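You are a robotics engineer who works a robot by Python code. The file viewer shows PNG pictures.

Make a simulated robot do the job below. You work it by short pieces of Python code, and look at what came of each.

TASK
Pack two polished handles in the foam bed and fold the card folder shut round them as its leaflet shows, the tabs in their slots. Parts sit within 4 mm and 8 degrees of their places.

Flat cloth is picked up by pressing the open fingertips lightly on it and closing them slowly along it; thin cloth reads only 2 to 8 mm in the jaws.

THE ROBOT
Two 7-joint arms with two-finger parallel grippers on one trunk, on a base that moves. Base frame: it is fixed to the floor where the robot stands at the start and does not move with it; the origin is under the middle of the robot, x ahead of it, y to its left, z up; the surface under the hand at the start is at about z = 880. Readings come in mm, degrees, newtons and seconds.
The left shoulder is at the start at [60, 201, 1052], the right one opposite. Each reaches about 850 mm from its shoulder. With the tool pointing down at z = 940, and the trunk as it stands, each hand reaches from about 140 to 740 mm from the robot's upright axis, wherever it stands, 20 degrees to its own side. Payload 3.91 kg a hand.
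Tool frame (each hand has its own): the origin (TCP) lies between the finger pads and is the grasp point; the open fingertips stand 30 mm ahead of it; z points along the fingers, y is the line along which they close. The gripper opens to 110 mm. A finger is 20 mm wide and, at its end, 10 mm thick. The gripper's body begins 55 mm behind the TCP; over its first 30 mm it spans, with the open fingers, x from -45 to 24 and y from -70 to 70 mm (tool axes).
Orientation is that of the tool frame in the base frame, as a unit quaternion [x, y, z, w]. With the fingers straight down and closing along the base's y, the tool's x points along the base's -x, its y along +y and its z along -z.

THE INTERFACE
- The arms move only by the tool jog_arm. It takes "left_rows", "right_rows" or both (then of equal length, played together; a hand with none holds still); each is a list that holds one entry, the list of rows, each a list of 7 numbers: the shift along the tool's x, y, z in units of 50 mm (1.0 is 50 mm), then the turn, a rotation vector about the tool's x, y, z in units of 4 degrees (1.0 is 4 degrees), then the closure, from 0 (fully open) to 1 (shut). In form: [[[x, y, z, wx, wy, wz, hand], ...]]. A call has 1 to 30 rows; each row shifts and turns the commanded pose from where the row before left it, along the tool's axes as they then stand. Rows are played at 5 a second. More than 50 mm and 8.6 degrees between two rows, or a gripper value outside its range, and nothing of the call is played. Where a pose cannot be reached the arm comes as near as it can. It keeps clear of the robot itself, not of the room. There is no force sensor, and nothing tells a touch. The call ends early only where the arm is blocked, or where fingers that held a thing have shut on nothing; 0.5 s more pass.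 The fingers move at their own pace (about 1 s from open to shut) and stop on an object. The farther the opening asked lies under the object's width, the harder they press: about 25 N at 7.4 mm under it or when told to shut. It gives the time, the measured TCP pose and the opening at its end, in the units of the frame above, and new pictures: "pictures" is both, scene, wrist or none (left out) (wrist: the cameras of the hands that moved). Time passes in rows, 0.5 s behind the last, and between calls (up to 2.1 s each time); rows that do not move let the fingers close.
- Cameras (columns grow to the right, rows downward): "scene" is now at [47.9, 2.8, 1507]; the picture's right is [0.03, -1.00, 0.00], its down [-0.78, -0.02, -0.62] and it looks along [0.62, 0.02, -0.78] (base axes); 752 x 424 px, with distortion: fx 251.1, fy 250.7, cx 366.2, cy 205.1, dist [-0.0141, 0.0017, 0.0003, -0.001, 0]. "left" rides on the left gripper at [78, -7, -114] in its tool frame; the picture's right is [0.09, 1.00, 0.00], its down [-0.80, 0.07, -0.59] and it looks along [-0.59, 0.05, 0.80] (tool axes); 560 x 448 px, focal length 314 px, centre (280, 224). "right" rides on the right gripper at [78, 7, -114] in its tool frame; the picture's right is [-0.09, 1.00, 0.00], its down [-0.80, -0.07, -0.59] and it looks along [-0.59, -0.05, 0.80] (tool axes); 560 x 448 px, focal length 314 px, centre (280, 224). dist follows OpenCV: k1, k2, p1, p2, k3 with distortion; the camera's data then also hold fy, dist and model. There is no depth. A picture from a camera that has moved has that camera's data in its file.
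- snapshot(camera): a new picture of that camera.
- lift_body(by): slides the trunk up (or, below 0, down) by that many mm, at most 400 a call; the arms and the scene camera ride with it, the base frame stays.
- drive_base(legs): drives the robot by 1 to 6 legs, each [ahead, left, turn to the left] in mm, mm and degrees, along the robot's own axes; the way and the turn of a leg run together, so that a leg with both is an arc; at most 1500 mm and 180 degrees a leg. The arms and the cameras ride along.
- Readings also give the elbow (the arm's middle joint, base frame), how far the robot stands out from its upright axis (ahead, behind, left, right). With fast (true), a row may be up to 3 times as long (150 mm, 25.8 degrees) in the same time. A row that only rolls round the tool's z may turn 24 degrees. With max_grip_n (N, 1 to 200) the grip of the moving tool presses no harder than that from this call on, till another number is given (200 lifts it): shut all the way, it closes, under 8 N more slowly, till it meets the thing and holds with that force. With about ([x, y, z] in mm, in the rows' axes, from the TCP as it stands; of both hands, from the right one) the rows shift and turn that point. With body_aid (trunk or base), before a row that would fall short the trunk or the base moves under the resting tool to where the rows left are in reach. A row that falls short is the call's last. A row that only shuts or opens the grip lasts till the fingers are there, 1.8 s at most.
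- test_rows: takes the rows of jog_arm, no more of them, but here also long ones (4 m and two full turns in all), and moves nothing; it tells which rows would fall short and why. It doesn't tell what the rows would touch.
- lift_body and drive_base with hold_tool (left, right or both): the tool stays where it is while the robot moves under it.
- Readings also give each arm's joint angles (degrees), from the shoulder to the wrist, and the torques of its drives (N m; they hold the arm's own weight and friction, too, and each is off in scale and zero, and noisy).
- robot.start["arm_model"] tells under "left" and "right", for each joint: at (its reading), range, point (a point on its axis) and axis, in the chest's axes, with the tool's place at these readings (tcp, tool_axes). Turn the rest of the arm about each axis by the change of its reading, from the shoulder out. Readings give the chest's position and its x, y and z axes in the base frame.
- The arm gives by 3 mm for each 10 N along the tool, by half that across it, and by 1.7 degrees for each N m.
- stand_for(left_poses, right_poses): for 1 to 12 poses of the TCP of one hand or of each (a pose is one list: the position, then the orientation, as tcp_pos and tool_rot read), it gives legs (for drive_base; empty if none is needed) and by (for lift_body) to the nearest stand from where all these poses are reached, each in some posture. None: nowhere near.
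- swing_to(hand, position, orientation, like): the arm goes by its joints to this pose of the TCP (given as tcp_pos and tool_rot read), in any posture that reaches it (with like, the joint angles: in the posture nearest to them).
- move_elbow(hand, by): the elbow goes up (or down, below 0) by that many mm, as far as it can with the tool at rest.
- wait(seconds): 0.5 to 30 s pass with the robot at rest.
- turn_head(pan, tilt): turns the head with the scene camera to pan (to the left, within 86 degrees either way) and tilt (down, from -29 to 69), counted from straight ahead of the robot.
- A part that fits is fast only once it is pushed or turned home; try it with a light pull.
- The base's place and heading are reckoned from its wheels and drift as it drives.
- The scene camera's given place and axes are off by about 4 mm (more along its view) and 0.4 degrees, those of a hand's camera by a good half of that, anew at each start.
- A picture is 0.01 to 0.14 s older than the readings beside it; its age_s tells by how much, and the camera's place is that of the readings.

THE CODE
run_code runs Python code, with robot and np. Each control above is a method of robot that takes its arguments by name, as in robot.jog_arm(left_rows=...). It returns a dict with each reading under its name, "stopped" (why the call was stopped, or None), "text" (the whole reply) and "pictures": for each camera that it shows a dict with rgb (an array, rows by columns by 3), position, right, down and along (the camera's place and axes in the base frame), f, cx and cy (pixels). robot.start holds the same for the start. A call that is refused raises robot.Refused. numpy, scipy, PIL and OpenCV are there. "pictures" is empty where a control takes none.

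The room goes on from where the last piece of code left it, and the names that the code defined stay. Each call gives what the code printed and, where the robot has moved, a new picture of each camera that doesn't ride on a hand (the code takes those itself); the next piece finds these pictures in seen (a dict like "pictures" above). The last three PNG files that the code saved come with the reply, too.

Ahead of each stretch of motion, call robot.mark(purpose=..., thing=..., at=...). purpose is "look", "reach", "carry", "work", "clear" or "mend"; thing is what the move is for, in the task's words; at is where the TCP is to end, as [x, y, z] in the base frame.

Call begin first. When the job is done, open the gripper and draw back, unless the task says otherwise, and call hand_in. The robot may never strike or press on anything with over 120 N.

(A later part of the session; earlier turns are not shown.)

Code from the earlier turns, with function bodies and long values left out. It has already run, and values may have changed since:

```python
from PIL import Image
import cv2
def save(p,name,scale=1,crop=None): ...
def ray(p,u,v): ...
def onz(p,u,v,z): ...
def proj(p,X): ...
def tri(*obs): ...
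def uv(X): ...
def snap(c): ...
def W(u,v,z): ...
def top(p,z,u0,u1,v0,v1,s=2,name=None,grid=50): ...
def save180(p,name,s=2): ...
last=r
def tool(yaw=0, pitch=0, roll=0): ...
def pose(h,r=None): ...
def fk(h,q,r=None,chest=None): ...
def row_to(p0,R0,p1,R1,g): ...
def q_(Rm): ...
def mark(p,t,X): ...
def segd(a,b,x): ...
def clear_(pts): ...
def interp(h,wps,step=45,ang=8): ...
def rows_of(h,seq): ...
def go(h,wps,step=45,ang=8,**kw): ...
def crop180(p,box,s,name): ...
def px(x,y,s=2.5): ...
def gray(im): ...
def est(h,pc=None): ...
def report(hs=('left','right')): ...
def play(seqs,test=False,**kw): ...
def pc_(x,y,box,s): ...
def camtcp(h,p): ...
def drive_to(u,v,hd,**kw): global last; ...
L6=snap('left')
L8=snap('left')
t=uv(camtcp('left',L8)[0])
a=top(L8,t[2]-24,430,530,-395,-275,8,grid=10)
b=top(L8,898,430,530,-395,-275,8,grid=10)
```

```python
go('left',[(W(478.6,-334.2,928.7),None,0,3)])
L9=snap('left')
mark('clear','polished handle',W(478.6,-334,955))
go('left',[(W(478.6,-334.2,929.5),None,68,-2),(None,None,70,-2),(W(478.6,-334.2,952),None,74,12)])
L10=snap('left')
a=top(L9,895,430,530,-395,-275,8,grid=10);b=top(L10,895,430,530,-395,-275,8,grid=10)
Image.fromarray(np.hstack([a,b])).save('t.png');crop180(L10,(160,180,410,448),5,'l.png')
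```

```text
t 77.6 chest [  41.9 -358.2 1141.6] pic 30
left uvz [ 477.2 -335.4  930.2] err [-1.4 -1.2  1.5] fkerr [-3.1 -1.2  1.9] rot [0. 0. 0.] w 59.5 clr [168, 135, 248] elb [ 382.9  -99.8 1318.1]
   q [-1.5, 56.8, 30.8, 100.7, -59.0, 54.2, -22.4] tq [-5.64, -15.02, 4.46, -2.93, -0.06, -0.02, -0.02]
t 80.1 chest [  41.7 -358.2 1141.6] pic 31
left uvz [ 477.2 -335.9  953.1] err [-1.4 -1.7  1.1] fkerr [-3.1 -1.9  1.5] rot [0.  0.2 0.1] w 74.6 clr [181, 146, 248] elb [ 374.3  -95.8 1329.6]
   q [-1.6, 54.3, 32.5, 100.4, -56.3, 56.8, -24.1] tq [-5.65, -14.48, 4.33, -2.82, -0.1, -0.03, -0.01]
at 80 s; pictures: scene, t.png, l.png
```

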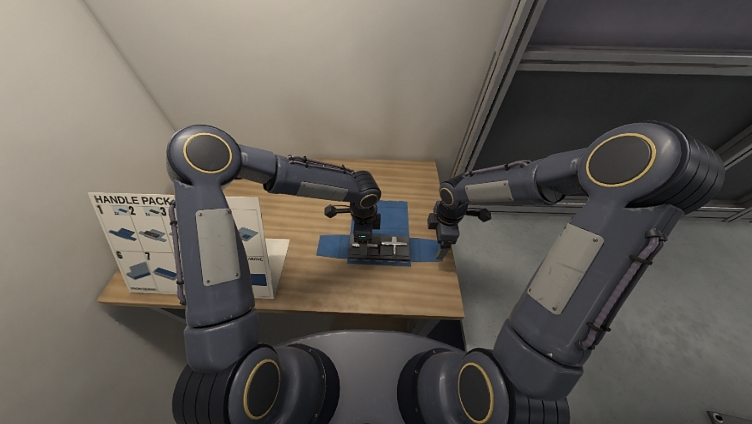

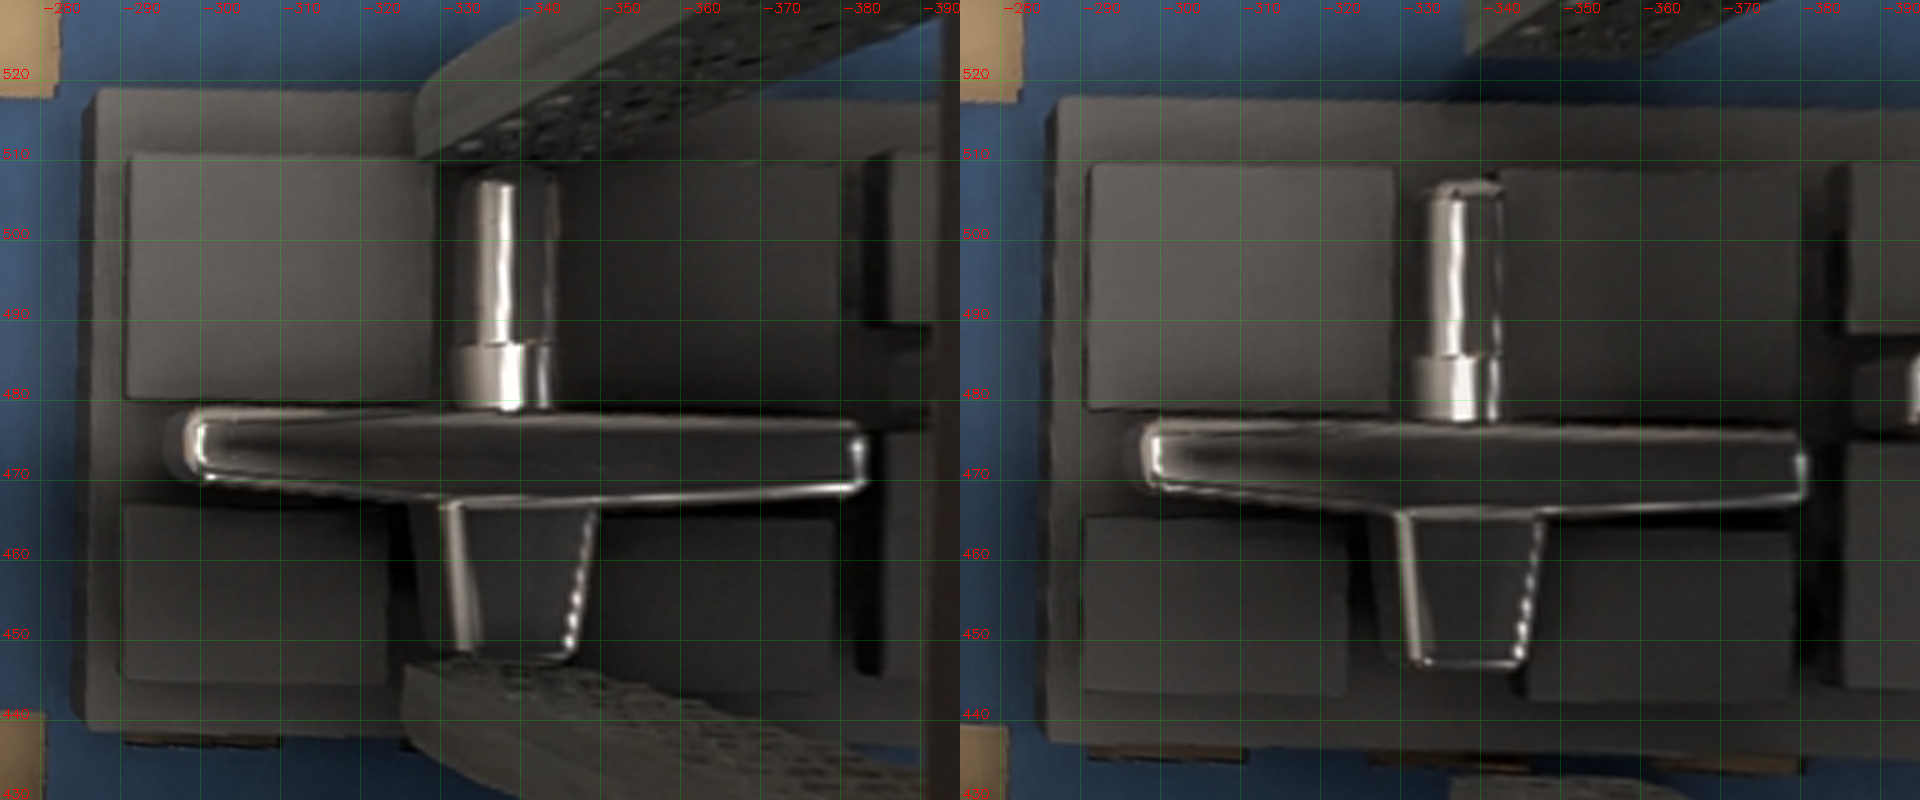

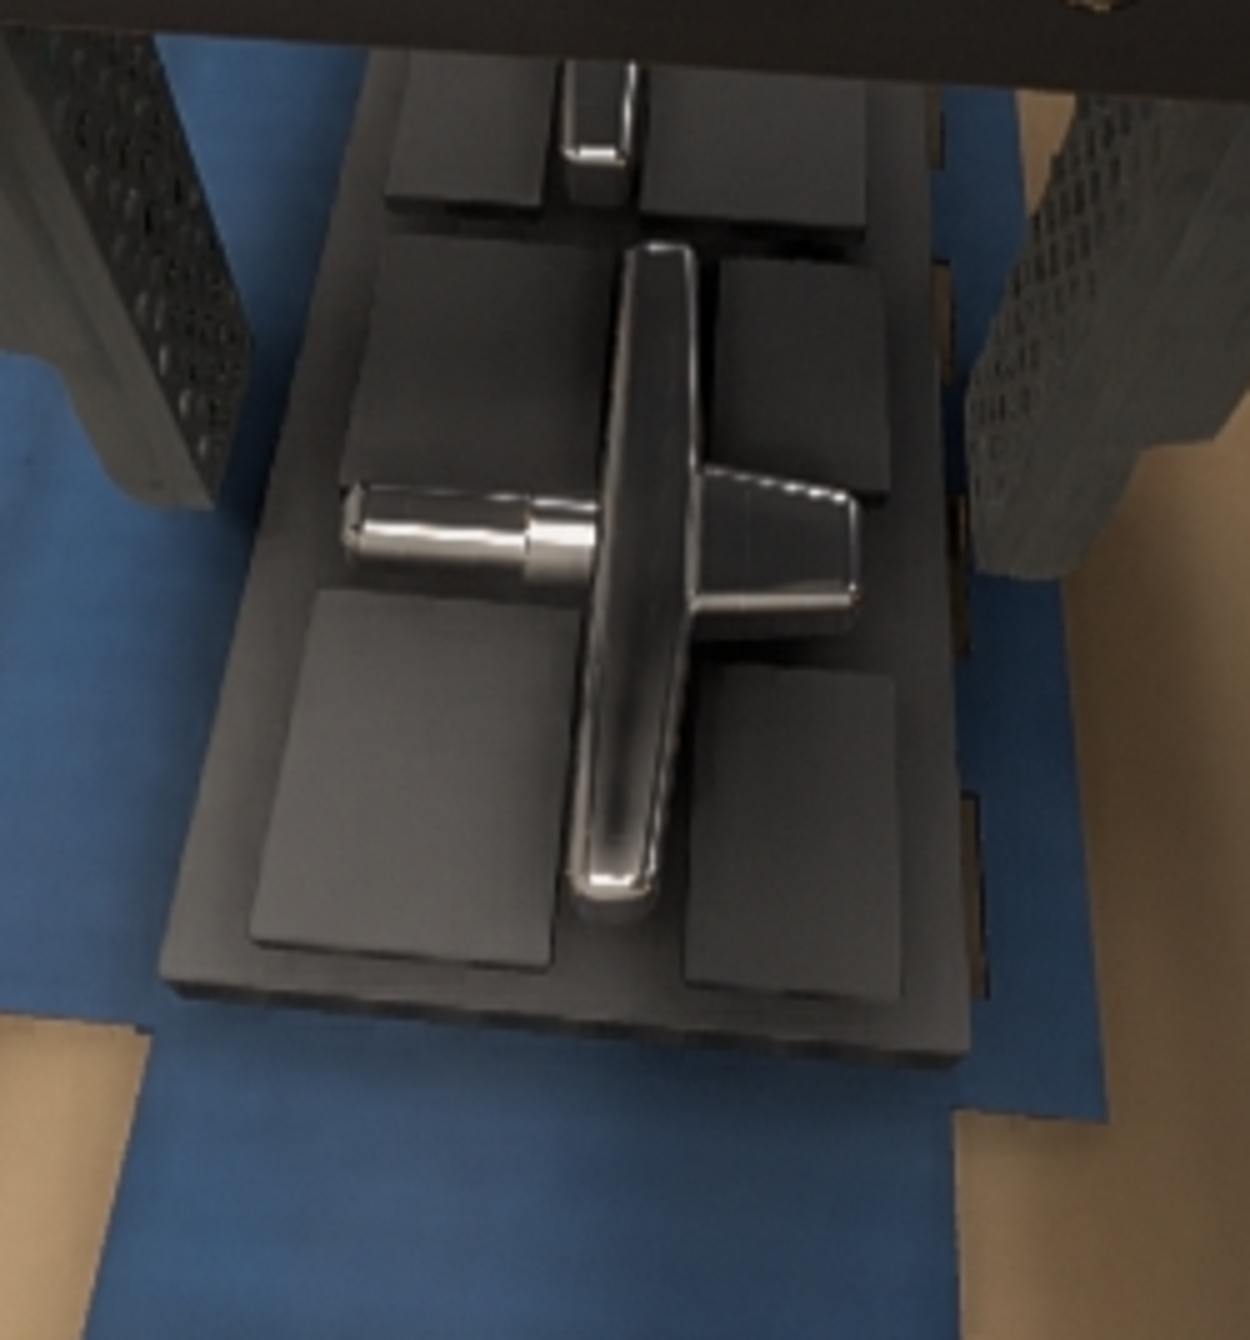

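```python
FC=np.array([478.2,-380.3]);FY=-1.3
def F(a,b,z):
    c,s=np.cos(np.radians(FY)),np.sin(np.radians(FY))
    return W(FC[0]+a*c-b*s,FC[1]+a*s+b*c,z)
mark('reach','side flaps of the card folder',F(0,164,909))
last=robot.move_elbow(hand='left',by=55);print(last['stopped']);report(['left'])
play({'left':interp('left',[(F(0,164,950),tool(-90+FY),96,30)]),'right':interp('right',[(F(0,-164,935),tool(90+FY),96,-4)])});
```

```text
None
left uvz [ 477.3 -335.2  953.9] err [-1.3 -1.   1.9] fkerr [-2.5 -1.1  1.7] rot [0.  0.  0.1] w 74.6 clr [241, 196, 247] elb [ 340.  -161.9 1379.7]
   q [-19.9, 49.0, 6.8, 100.4, -34.0, 44.9, -39.2] tq [-4.9, -14.33, 2.75, -3.65, -0.16, 0.1, 0.03]
t 83.2 chest [  41.7 -358.  1141.5] pic 32
left uvz [ 480.3 -215.6  949.6] err [-1.6  0.8 -0.4] fkerr [-3.   0.1  0.2] rot [-0.1  0.2  0.2] w 95.5 clr [248, 108, 131] elb [ 318.8  -87.7 1389.8]
   q [-5.4, 40.6, 5.0, 107.6, -36.2, 41.4, -52.6] tq [-5.25, -12.85, 2.27, -3.47, -0.06, -0.01, 0.01]
right uvz [ 473.8 -545.4  934.4] err [-0.7 -1.1 -0.6] fkerr [-2.3 -2.1  0.6] rot [ 0.2 -0.1 -0.1] w 97.7 clr [560, 458, 458] elb [ 313.1 -652.6 1388. ]
   q [0.9, 38.7, 3.2, 110.7, -38.1, 37.2, -54.9] tq [-4.23, -12.92, 1.9, -2.83, -0.06, -0.11, 0.05]
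at 83 s; pictures: scene
```

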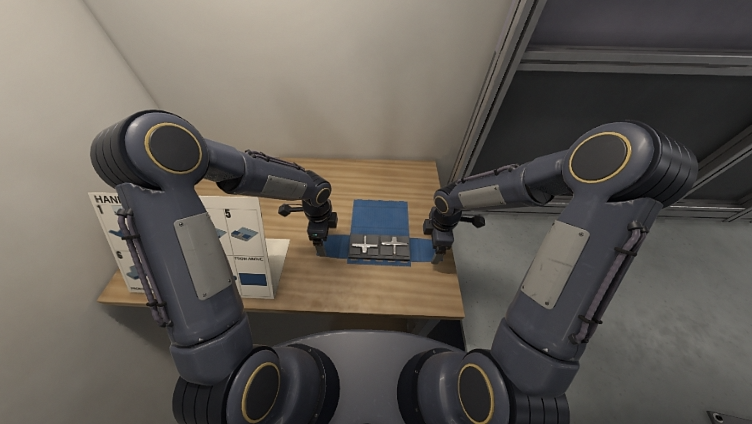

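```python
L11=snap('left');R26=snap('right');print(uv(camtcp('left',L11)[0]),uv(camtcp('right',R26)[0]))
a=top(L11,878,410,550,-310,-160,6,grid=10);b=top(R26,879,410,550,-600,-450,6,grid=10)
Image.fromarray(np.hstack([a,b])).save('t.png')
play({'left':interp('left',[(F(0,164,908),None,96,30),(F(0,105,968),None,96,30),(F(0,70,938),None,96,30)]),'right':interp('right',[(F(0,-164,908),None,96,-2),(F(0,-105,968),None,96,30),(F(0,-70,938),None,96,30)])},test=True);
```

```text
[ 481.  -216.6  949.9] [ 473.3 -545.4  934.4]
7 every row is in reach
at 83 s; pictures: scene, t.png
```

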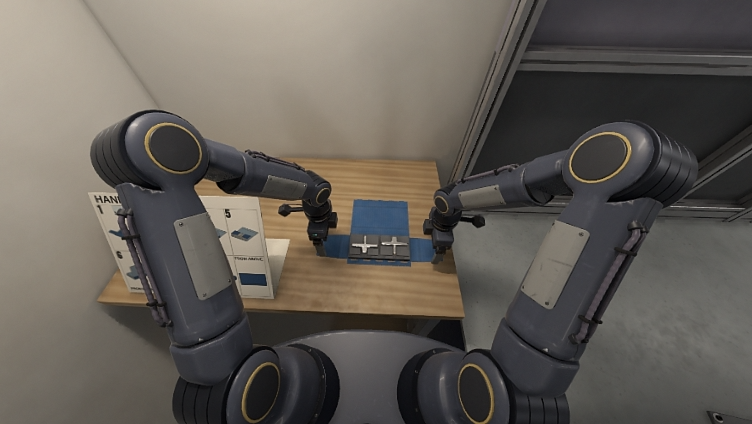

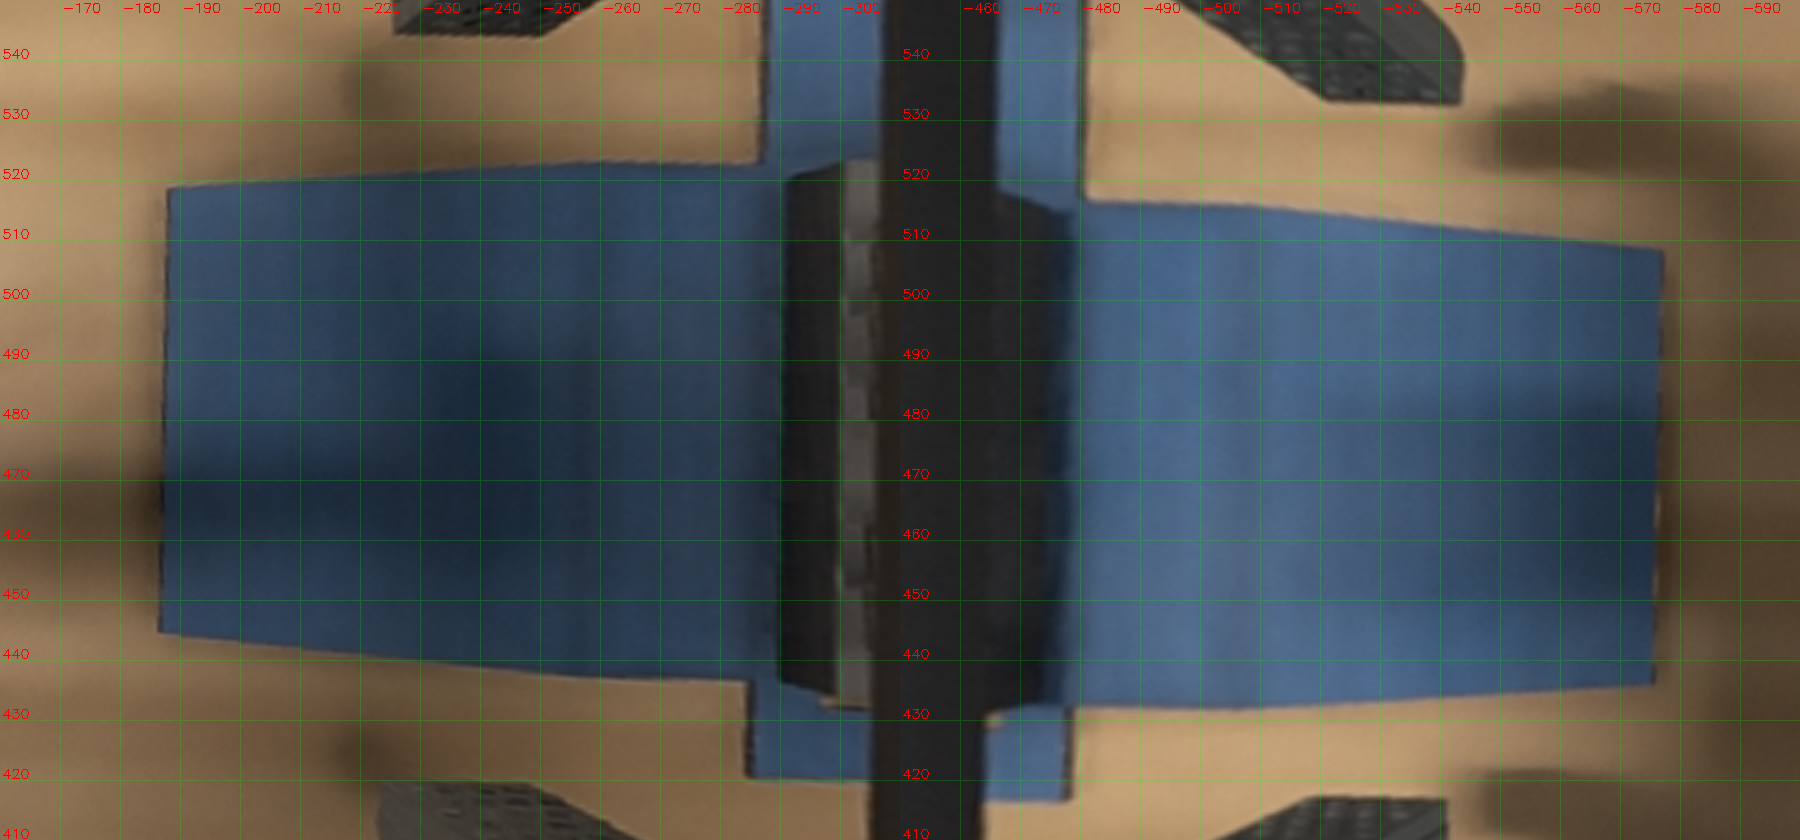

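```python
def both(l,r_,**kw): return play({'left':interp('left',l),'right':interp('right',r_)},**kw)
both([(F(0.3,161,916),None,90,-3),(F(0.3,161,907.5),None,90,-3)],[(F(-0.3,-164.5,916),None,90,-3),(F(-0.3,-164.5,907.5),None,90,-3)]);
L12=snap('left');R27=snap('right');print(uv(camtcp('left',L12)[0]),uv(camtcp('right',R27)[0]))
a=top(L12,881,410,550,-290,-160,6,grid=10);b=top(R27,879,410,550,-600,-470,6,grid=10)
Image.fromarray(np.hstack([a,b])).save('t.png')
```

```text
t 84.6 chest [  40.7 -357.4 1141.9] pic 33
left uvz [ 481.  -219.4  909.4] err [-1.1 -0.1  1.9] fkerr [-3.4 -0.2  3.4] rot [ 0.2 -0.   0.3] w 89.5 clr [225, 99, 138] elb [ 342.3 -100.1 1370. ]
   q [-6.1, 46.4, 2.2, 107.4, -39.3, 35.4, -49.5] tq [-5.16, -12.21, 2.07, -2.8, -0.07, -0.17, -0.04]
right uvz [ 473.7 -546.1  909.9] err [-0.5 -1.3  2.4] fkerr [-2.5 -1.5  2.8] rot [ 0.2 -0.  -0. ] w 89.9 clr [560, 459, 459] elb [ 329.5 -647.5 1374.2]
   q [1.0, 42.6, 1.5, 110.2, -39.9, 33.8, -53.5] tq [-4.16, -9.76, 0.93, -1.99, -0.09, -0.34, 0.1]
[ 480.9 -219.5  908.4] [ 474.9 -546.   909.6]
at 85 s; pictures: scene, t.png
```

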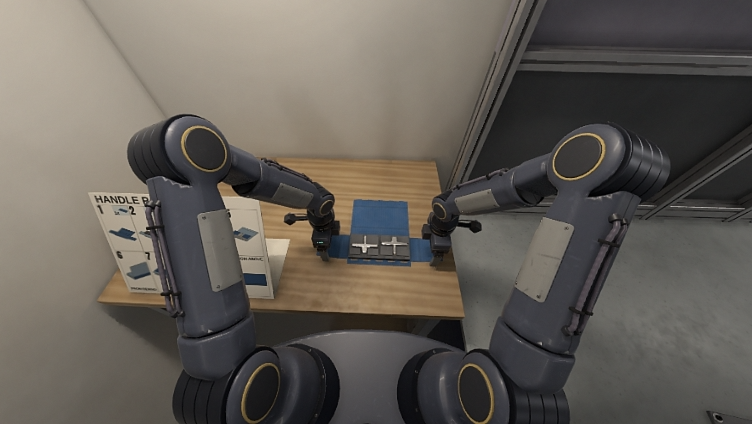

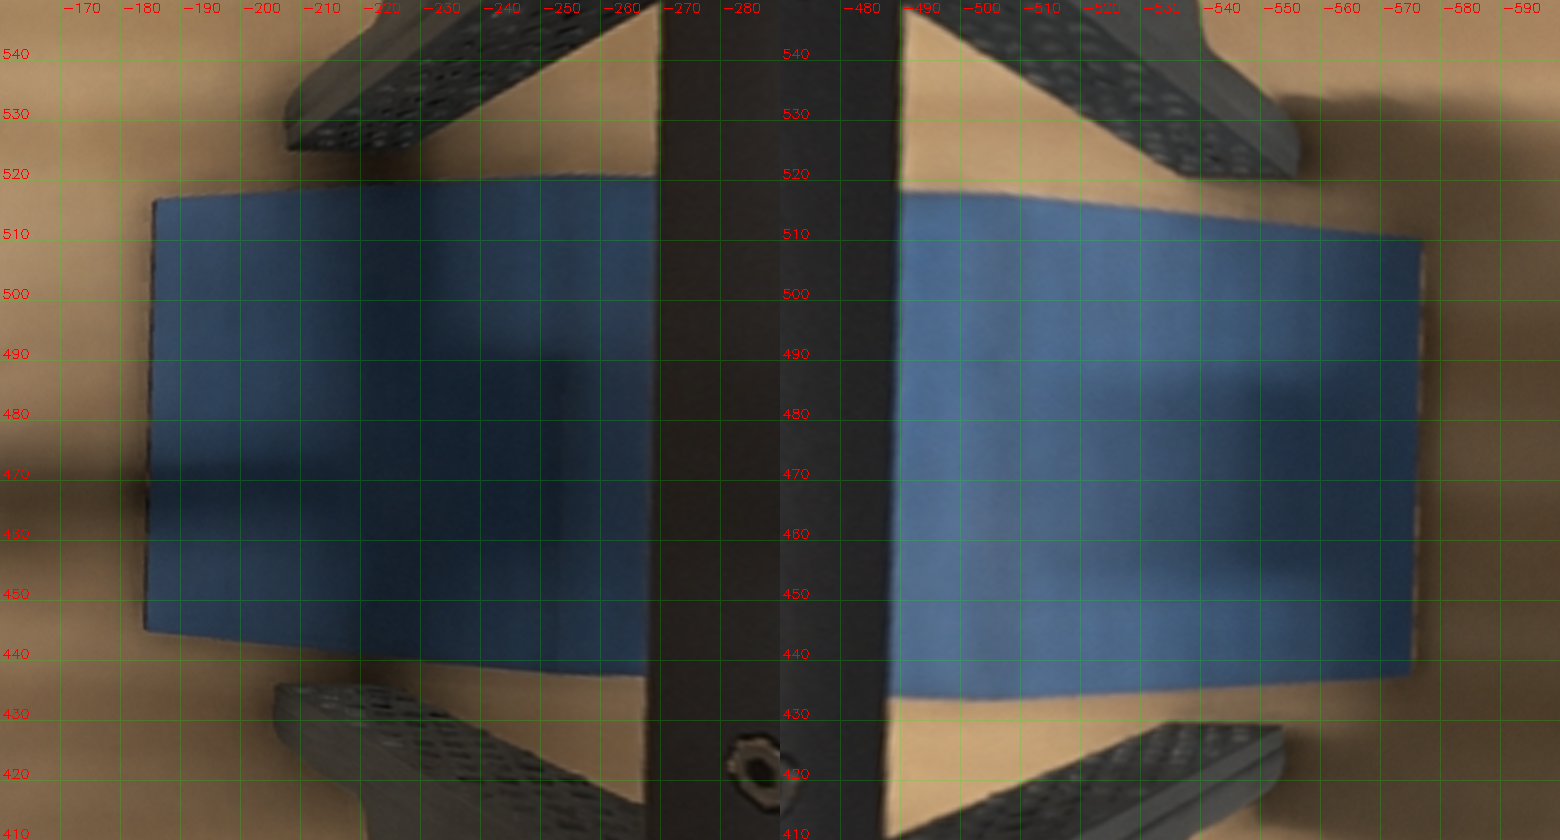

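```python
both([(F(0.3,161,907),None,84,-1),(None,None,0)],[(F(-0.3,-164.5,907.8),None,84,-1),(None,None,0)],max_grip_n=14);
L13=snap('left');R28=snap('right');print(uv(camtcp('left',L13)[0]),uv(camtcp('right',R28)[0]))
a=top(L13,881,410,550,-290,-160,6,grid=10);b=top(R28,879,410,550,-600,-470,6,grid=10)
Image.fromarray(np.hstack([a,b])).save('t.png')
```

```text
t 86.4 chest [  40.3 -357.4 1141.7] pic 34
left uvz [ 480.1 -219.1  910.2] err [-2.   0.2  3.2] fkerr [-4.2 -0.3  3.7] rot [0.1 0.1 0.3] w 78.9 clr [225, 99, 138] elb [ 341.9  -99.7 1369.7]
   q [-6.0, 46.4, 2.3, 107.4, -39.2, 35.5, -49.6] tq [-4.98, -11.8, 1.9, -2.3, -0.04, -0.17, -0.02]
right uvz [ 473.4 -545.9  910. ] err [-0.8 -1.2  2.2] fkerr [-1.9 -0.9  3.1] rot [ 0.1 -0.1 -0.1] w 78.7 clr [560, 458, 458] elb [ 329.  -646.3 1374.5]
   q [0.7, 42.6, 1.4, 110.1, -40.0, 33.9, -53.3] tq [-3.94, -10.96, 1.05, -2.01, -0.12, -0.41, 0.09]
[ 480.5 -219.3  909.8] [ 474.1 -546.   909.6]
at 86 s; pictures: scene, t.png
```

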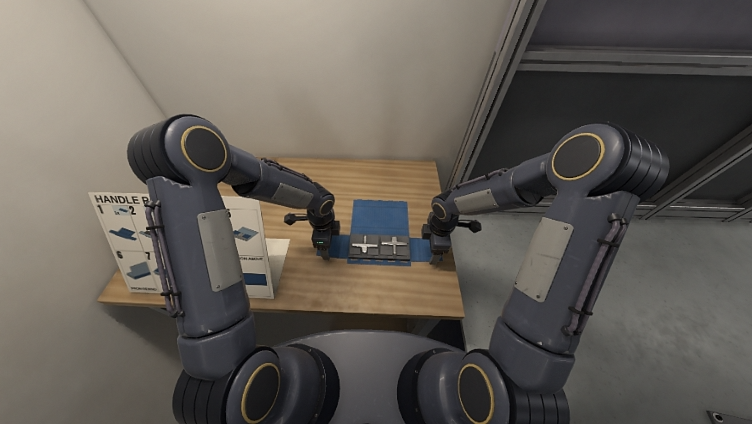

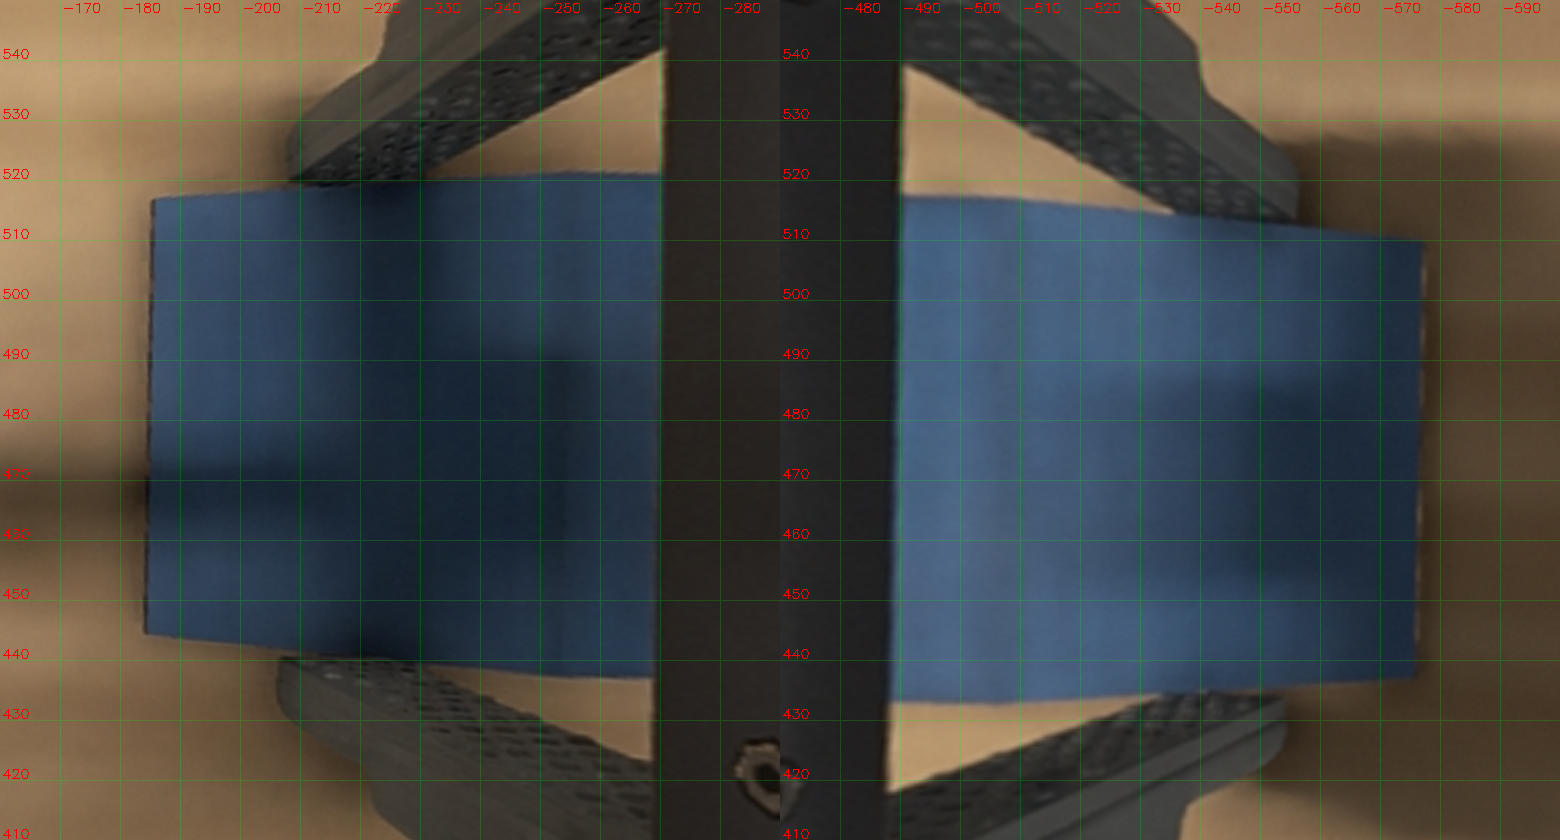

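```python
L1_,L2_=27.5,31.
def piv(t1,t2):
    a,b=np.radians(t1),np.radians(t1+t2)
    return L1_*np.cos(a)+L2_*np.cos(b)-L1_-L2_,L1_*np.sin(a)+L2_*np.sin(b)
def flapmove(angs,g=0):
    l=[];r_=[]
    for t1,t2 in angs:
        s,h=piv(t1,t2);l.append((F(0.3,161+s,909.2+h),None,g,-1));r_.append((F(-0.3,-164.5-s,909.8+h),None,g,-1))
    return both(l,r_)
def show(sc=(290,170,470,290),s=7):
    global Lp,Rp,Sp
    Lp,Rp,Sp=snap('left'),snap('right'),snap('scene')
    im=np.hstack([Lp['rgb'][::-1,::-1][130:],Rp['rgb'][::-1,::-1][130:]])
    Image.fromarray(im).resize((1960,556),Image.LANCZOS).save('h.png');save(Sp,'s.png',s,sc)
mark('work','side walls of the card folder',F(0,-98,966))
flapmove([(1,3),(5,10),(12,15),(21,18),(30,20),(40,22),(50,22)]);show()
```

```text
t 88.2 chest [  41.1 -357.6 1141.6] pic 35
left uvz [ 480.6 -251.7  961.3] err [-0.9 -1.1  1.6] fkerr [-3.5 -0.7  2.5] rot [0.1 0.1 0.1] w 78.8 clr [250, 140, 165] elb [ 319.8 -106.2 1393.1]
   q [-10.2, 41.5, 6.0, 106.0, -35.1, 43.9, -48.5] tq [-5.16, -13.77, 3.14, -3.88, 0.1, -0.39, 0.03]
right uvz [ 475.  -513.5  959.7] err [ 0.1  0.  -0.6] fkerr [-2.5 -0.8  0.4] rot [ 0.   0.  -0.1] w 78.7 clr [560, 425, 425] elb [ 305.6 -638.4 1398.5]
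   q [-3.7, 37.3, 5.0, 109.7, -36.0, 41.7, -51.5] tq [-4.59, -13.27, 2.7, -3.17, 0.19, -0.17, -0.06]
at 88 s; pictures: scene, h.png, s.png
```

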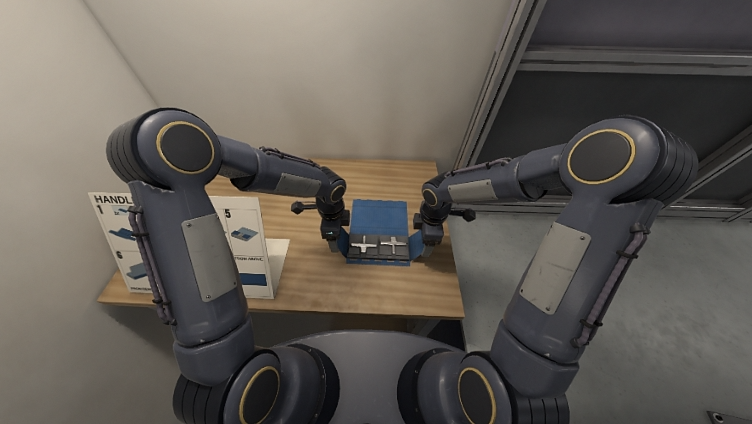

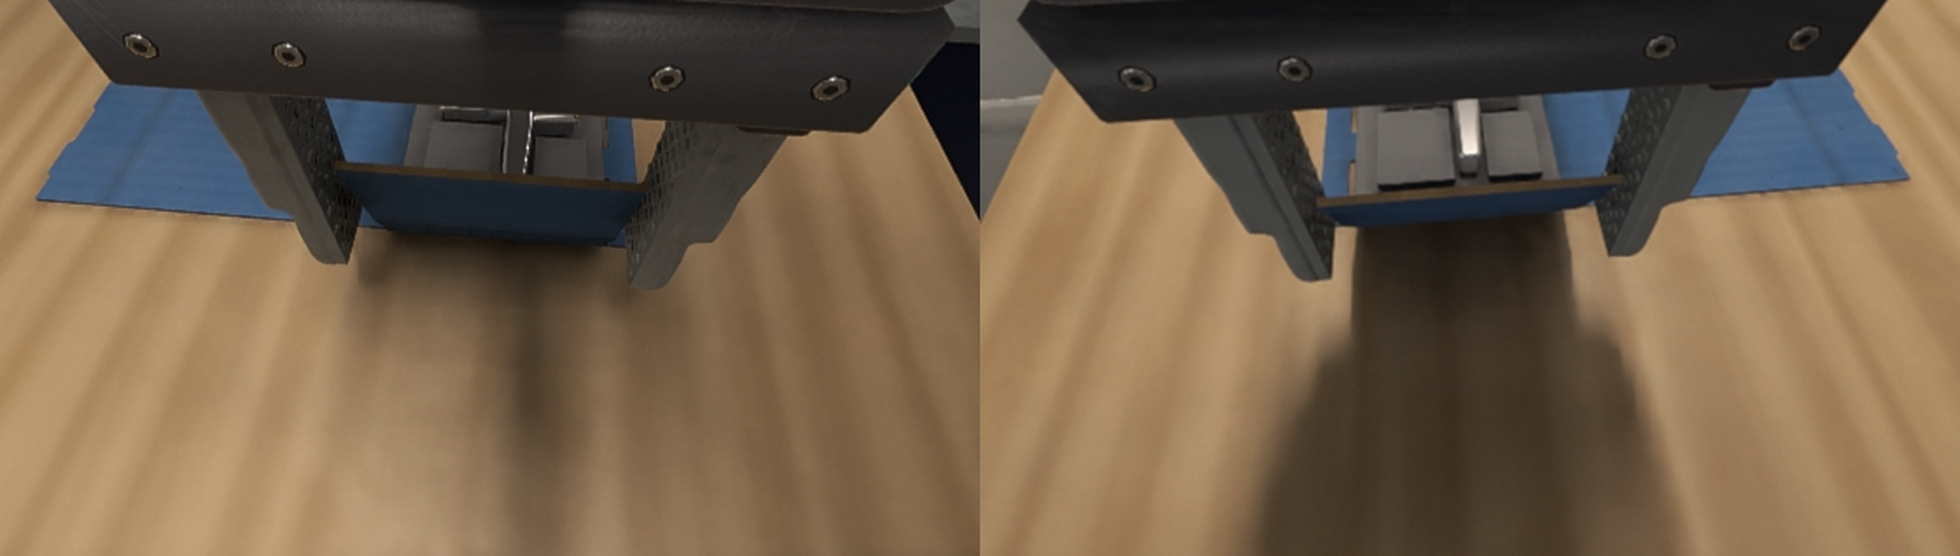

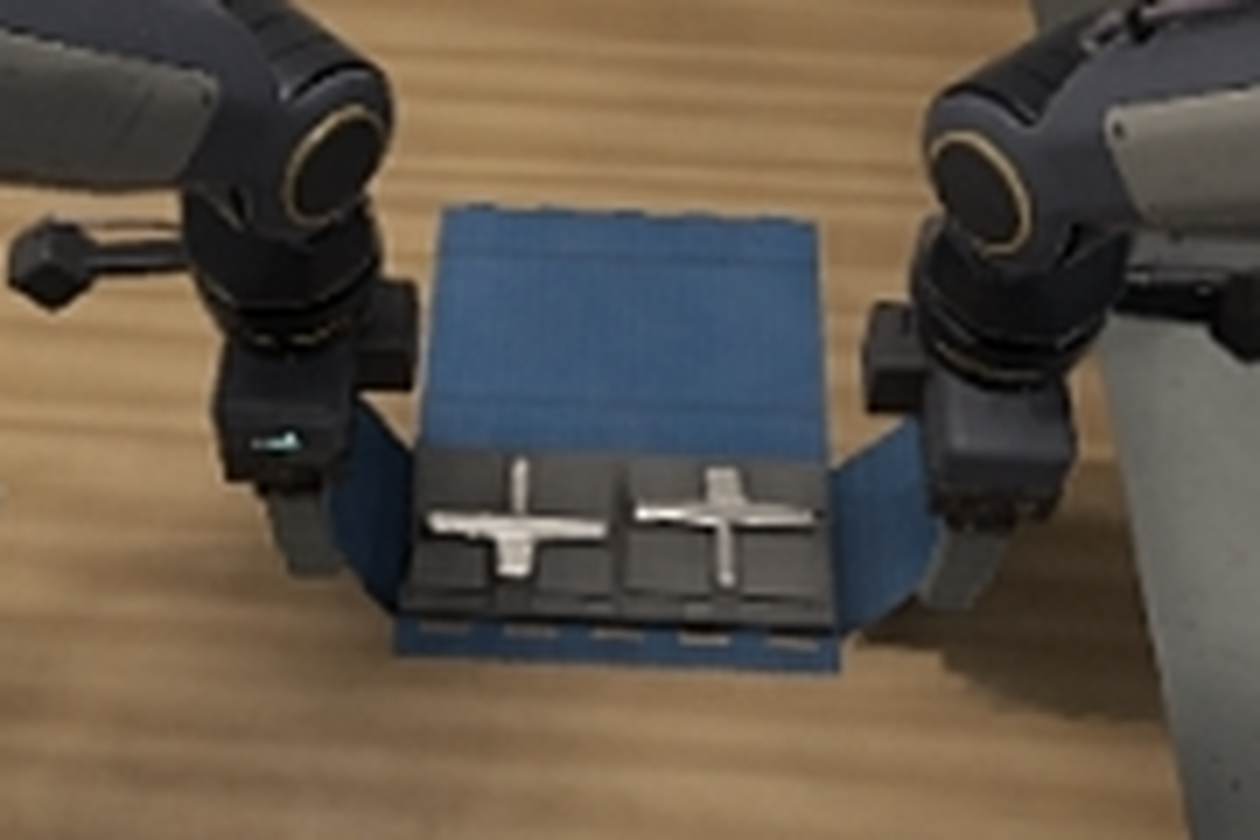

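```python
flapmove([(60,22),(70,22),(80,22),(89,23),(94,29),(95,39)]);show()
```

```text
STOPPED stopped in row 5 (right hand): the held thing left the tool; the commanded pose is now the measured one time: 89.4
left_tcp_pos: [522.5, -196.5, 965.6]
left_tool_rot: [0.647, 0.762, 0.002, -0.002]
left_width: 63.3
left_joint angles: [-14.9, 43.7, 6.7, 104.0, -34.3, 45.3, -43.9]
left_joint torques: [-6.19, -12.48, 2.77, -3.73, 0.14, -0.15, -0.01]
left_elbow: [340.5, -66.7, 1391.4]
right_tcp_pos: [553.0, -381.8, 965.8]
right_tool_rot: [0.76, -0.65, 0.001, -0.004]
right_width: 67.8
right_joint angles: [-8.6, 39.1, 5.9, 108.3, -35.4, 42.9, -46.8]
right_joint torques: [-4.91, -12.86, 2.26, -3.64, 0.06, -0.15, 0.17]
right_elbow: [418.0, -550.3, 1398.1]
left joints allow a turn about the tool's z of: [150.0, -290.0]
right joints allow a turn about the tool's z of: [300.0, -140.0]
trunk travel left (down, up): [-586.0, 4.0]
robot x, y, heading: [106.2, -344.9, 10.7]
stands out: [495.0, 287.0, 295.0, 329.0]
chest position: [105.6, -344.0, 1141.7]
chest axes: [[0.9827, 0.1854, -0.0021], [-0.1854, 0.9827, 0.0001], [0.0021, 0.0003, 1.0]]
head pan, tilt: [1.7, 51.5]
stopped in row 5 (right hand): the held thing left the tool; the commanded pose is now the measured one
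left uvz [ 477.6 -289.   966. ] err [-2.6 12.8  7.1] fkerr [-4.4 13.1  7.6] rot [ 0.3 -0.   0.1] w 63.3 clr [249, 170, 202] elb [ 325.1 -128.3 1391.9]
   q [-14.9, 43.7, 6.7, 104.0, -34.3, 45.3, -43.9] tq [-6.19, -12.48, 2.77, -3.73, 0.14, -0.15, -0.01]
right uvz [ 475.3 -475.8  965.7] err [ -0.7 -13.4   6.2] fkerr [ -3.  -13.6   7.2] rot [ 0.2 -0.4 -0.3] w 67.8 clr [560, 387, 387] elb [ 311.9 -618.5 1398.9]
   q [-8.6, 39.1, 5.9, 108.3, -35.4, 42.9, -46.8] tq [-4.91, -12.86, 2.26, -3.64, 0.06, -0.15, 0.17]
t 89.4 chest [  41.1 -357.5 1141.7] pic 36
left uvz [ 477.6 -289.   966. ] err [-0.3 -0.5  0.4] fkerr [-2.1 -0.2  0.9] rot [0. 0. 0.] w 63.3 clr [249, 170, 202] elb [ 325.1 -128.3 1391.9]
   q [-14.9, 43.7, 6.7, 104.0, -34.3, 45.3, -43.9] tq [-6.19, -12.48, 2.77, -3.73, 0.14, -0.15, -0.01]
right uvz [ 475.3 -475.8  965.7] err [ 1.1  0.4 -0.1] fkerr [-1.2  0.2  0.9] rot [0. 0. 0.] w 67.8 clr [560, 387, 387] elb [ 311.9 -618.5 1398.9]
   q [-8.6, 39.1, 5.9, 108.3, -35.4, 42.9, -46.8] tq [-4.91, -12.86, 2.26, -3.64, 0.06, -0.15, 0.17]
at 90 s; pictures: scene, h.png, s.png
```

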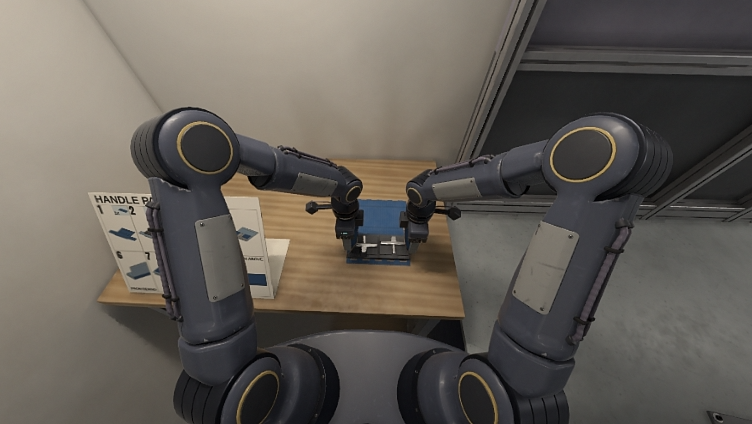

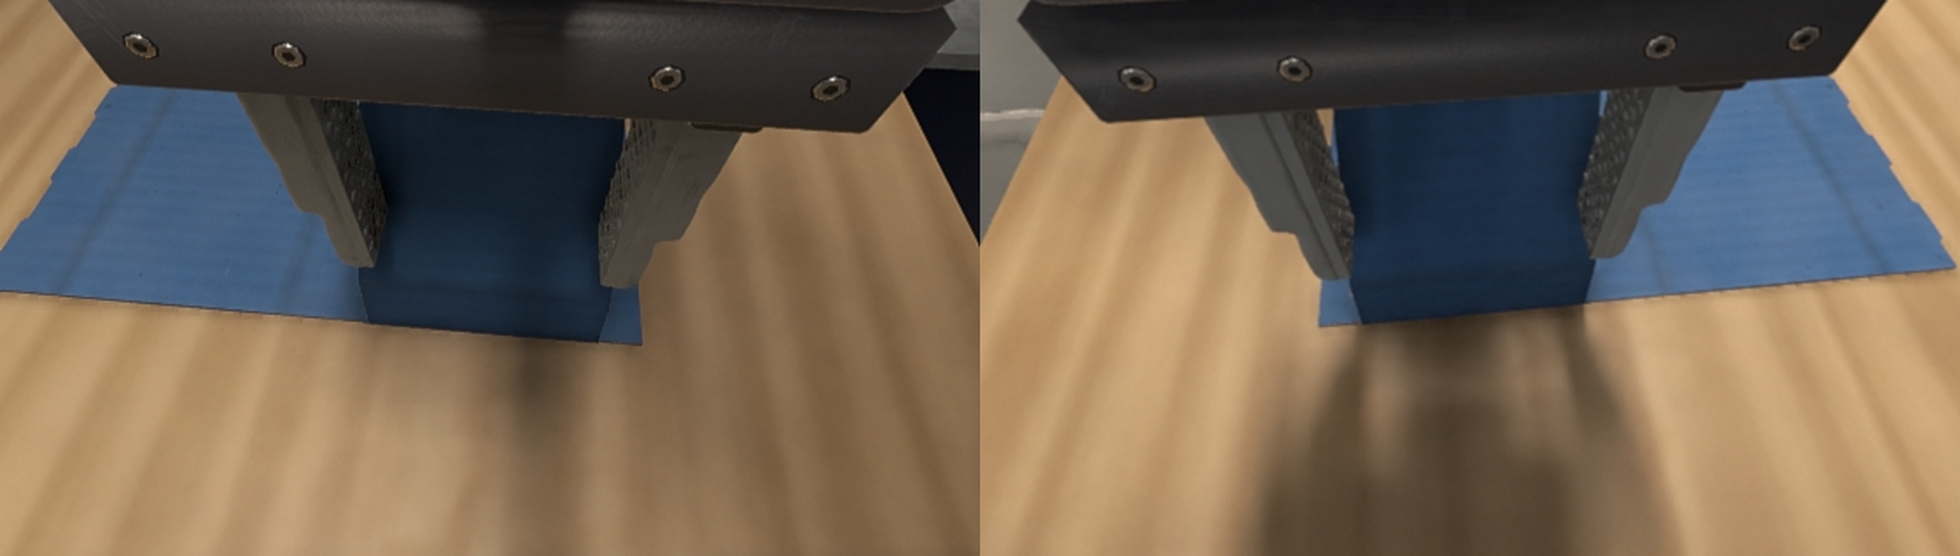

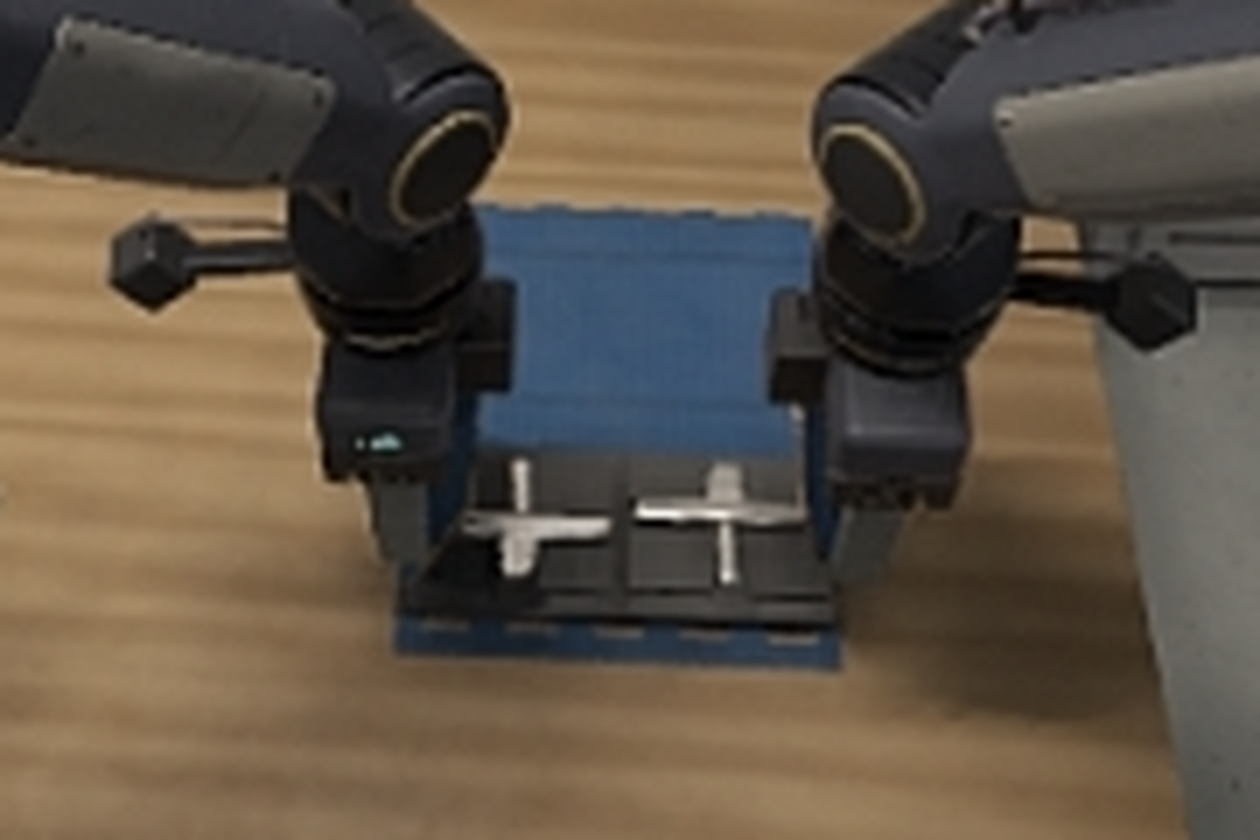

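```python
HL=97.2;HW=42.;ZC=880.7
def model(st):
    # st: dict u,v,yaw,l1,l2,r1,r2,b1,b2,b3 ; returns named points in base frame
    c,s=np.cos(np.radians(st['yaw'])),np.sin(np.radians(st['yaw']))
    def G(a,b,h): return W(st['u']+a*c-b*s,st['v']+a*s+b*c,ZC+h+st.get('dz',0))
    P={}
    for k,sg in (('l',1),('r',-1)):
        a1=np.radians(st[k+'1']);a2=a1+np.radians(st[k+'2'])
        s1,h1=HL+27.7*np.cos(a1),27.7*np.sin(a1);s2,h2=s1+69.5*np.cos(a2),h1+69.5*np.sin(a2)
        for n,e in (('n',-1),('f',1)):
            P[k+'0'+n]=G(e*HW,sg*HL,0);P[k+'1'+n]=G(e*HW,sg*s1,h1);P[k+'2'+n]=G(e*36,sg*s2,h2)
        P['lip'+k]=G(-57.5,sg*(HL+.7),0)
        a,h,t=43.8,0,0;P['b0'+k]=G(a,sg*(HL+.7),0)
        for i,L in ((1,30),(2,88.6),(3,28.8)):
            t+=np.radians(st['b%d'%i]);a+=L*np.cos(t);h+=L*np.sin(t);P['b%d'%i+k]=G(a,sg*(HL+.7),h)
    return P
EDG=[('lipl','lipr'),('lipl','b0l'),('lipr','b0r')]+[('b%dl'%i,'b%dr'%i) for i in range(4)]+[('b%d'%i+k,'b%d'%(i+1)+k) for i in range(3) for k in 'lr']+[(k+'%dn'%i,k+'%df'%i) for k in 'lr' for i in (1,2)]+[(k+'%d'%i+n,k+'%d'%(i+1)+n) for k in 'lr' for i in (0,1) for n in 'nf']
def fixcam(p,h):
    q=dict(p)
    if h=='scene': q['position']=p['position']+W(-4.5,1.2,0)
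    else:
        _,R=camtcp(h,p);q['position']=p['position']+R@{'left':np.array([-2.2,0,-.7]),'right':np.array([.7,0,-1.7])}[h]
    return q
def over(p,h,st,box,s):
    im=p['rgb'] if h=='scene' else p['rgb'][::-1,::-1]
    im=np.array(Image.fromarray(np.ascontiguousarray(im)).crop(box).resize((int((box[2]-box[0])*s),int((box[3]-box[1])*s)),Image.BICUBIC))
    im=(255*(im/255.)**0.75).astype('uint8')
    if st:
        P=model(st);q=fixcam(p,h)
        def pp(X):
            x=proj(q,X)
            if h!='scene': x=np.array([559,447])-x
            return tuple(np.round(((x+.5-np.array(box[:2]))*s-.5)*16).astype(int))
        for a,b in EDG: cv2.line(im,pp(P[a]),pp(P[b]),(255,60,60),1,cv2.LINE_AA,4)
    return im
def show(st=None,sc=(320,180,440,280),s=9,hb=(0,160,560,448),new=True):
    global Lp,Rp,Sp
    if new: Lp,Rp,Sp=snap('left'),snap('right'),snap('scene')
    Image.fromarray(np.vstack([over(Lp,'left',st,hb,2.5),over(Rp,'right',st,hb,2.5)])).save('h.png')
    Image.fromarray(over(Sp,'scene',st,sc,s)).save('s.png')
st=dict(u=478.2,v=-381.5,yaw=-1.3,l1=90,l2=30,r1=90,r2=22,b1=0,b2=0,b3=0)
show(st)
print(uv(camtcp('left',Lp)[0]),uv(camtcp('right',Rp)[0]))
```

```text
[ 478.7 -288.6  966. ] [ 476.6 -475.7  965.7]
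at 92 s; pictures: h.png, s.png
```

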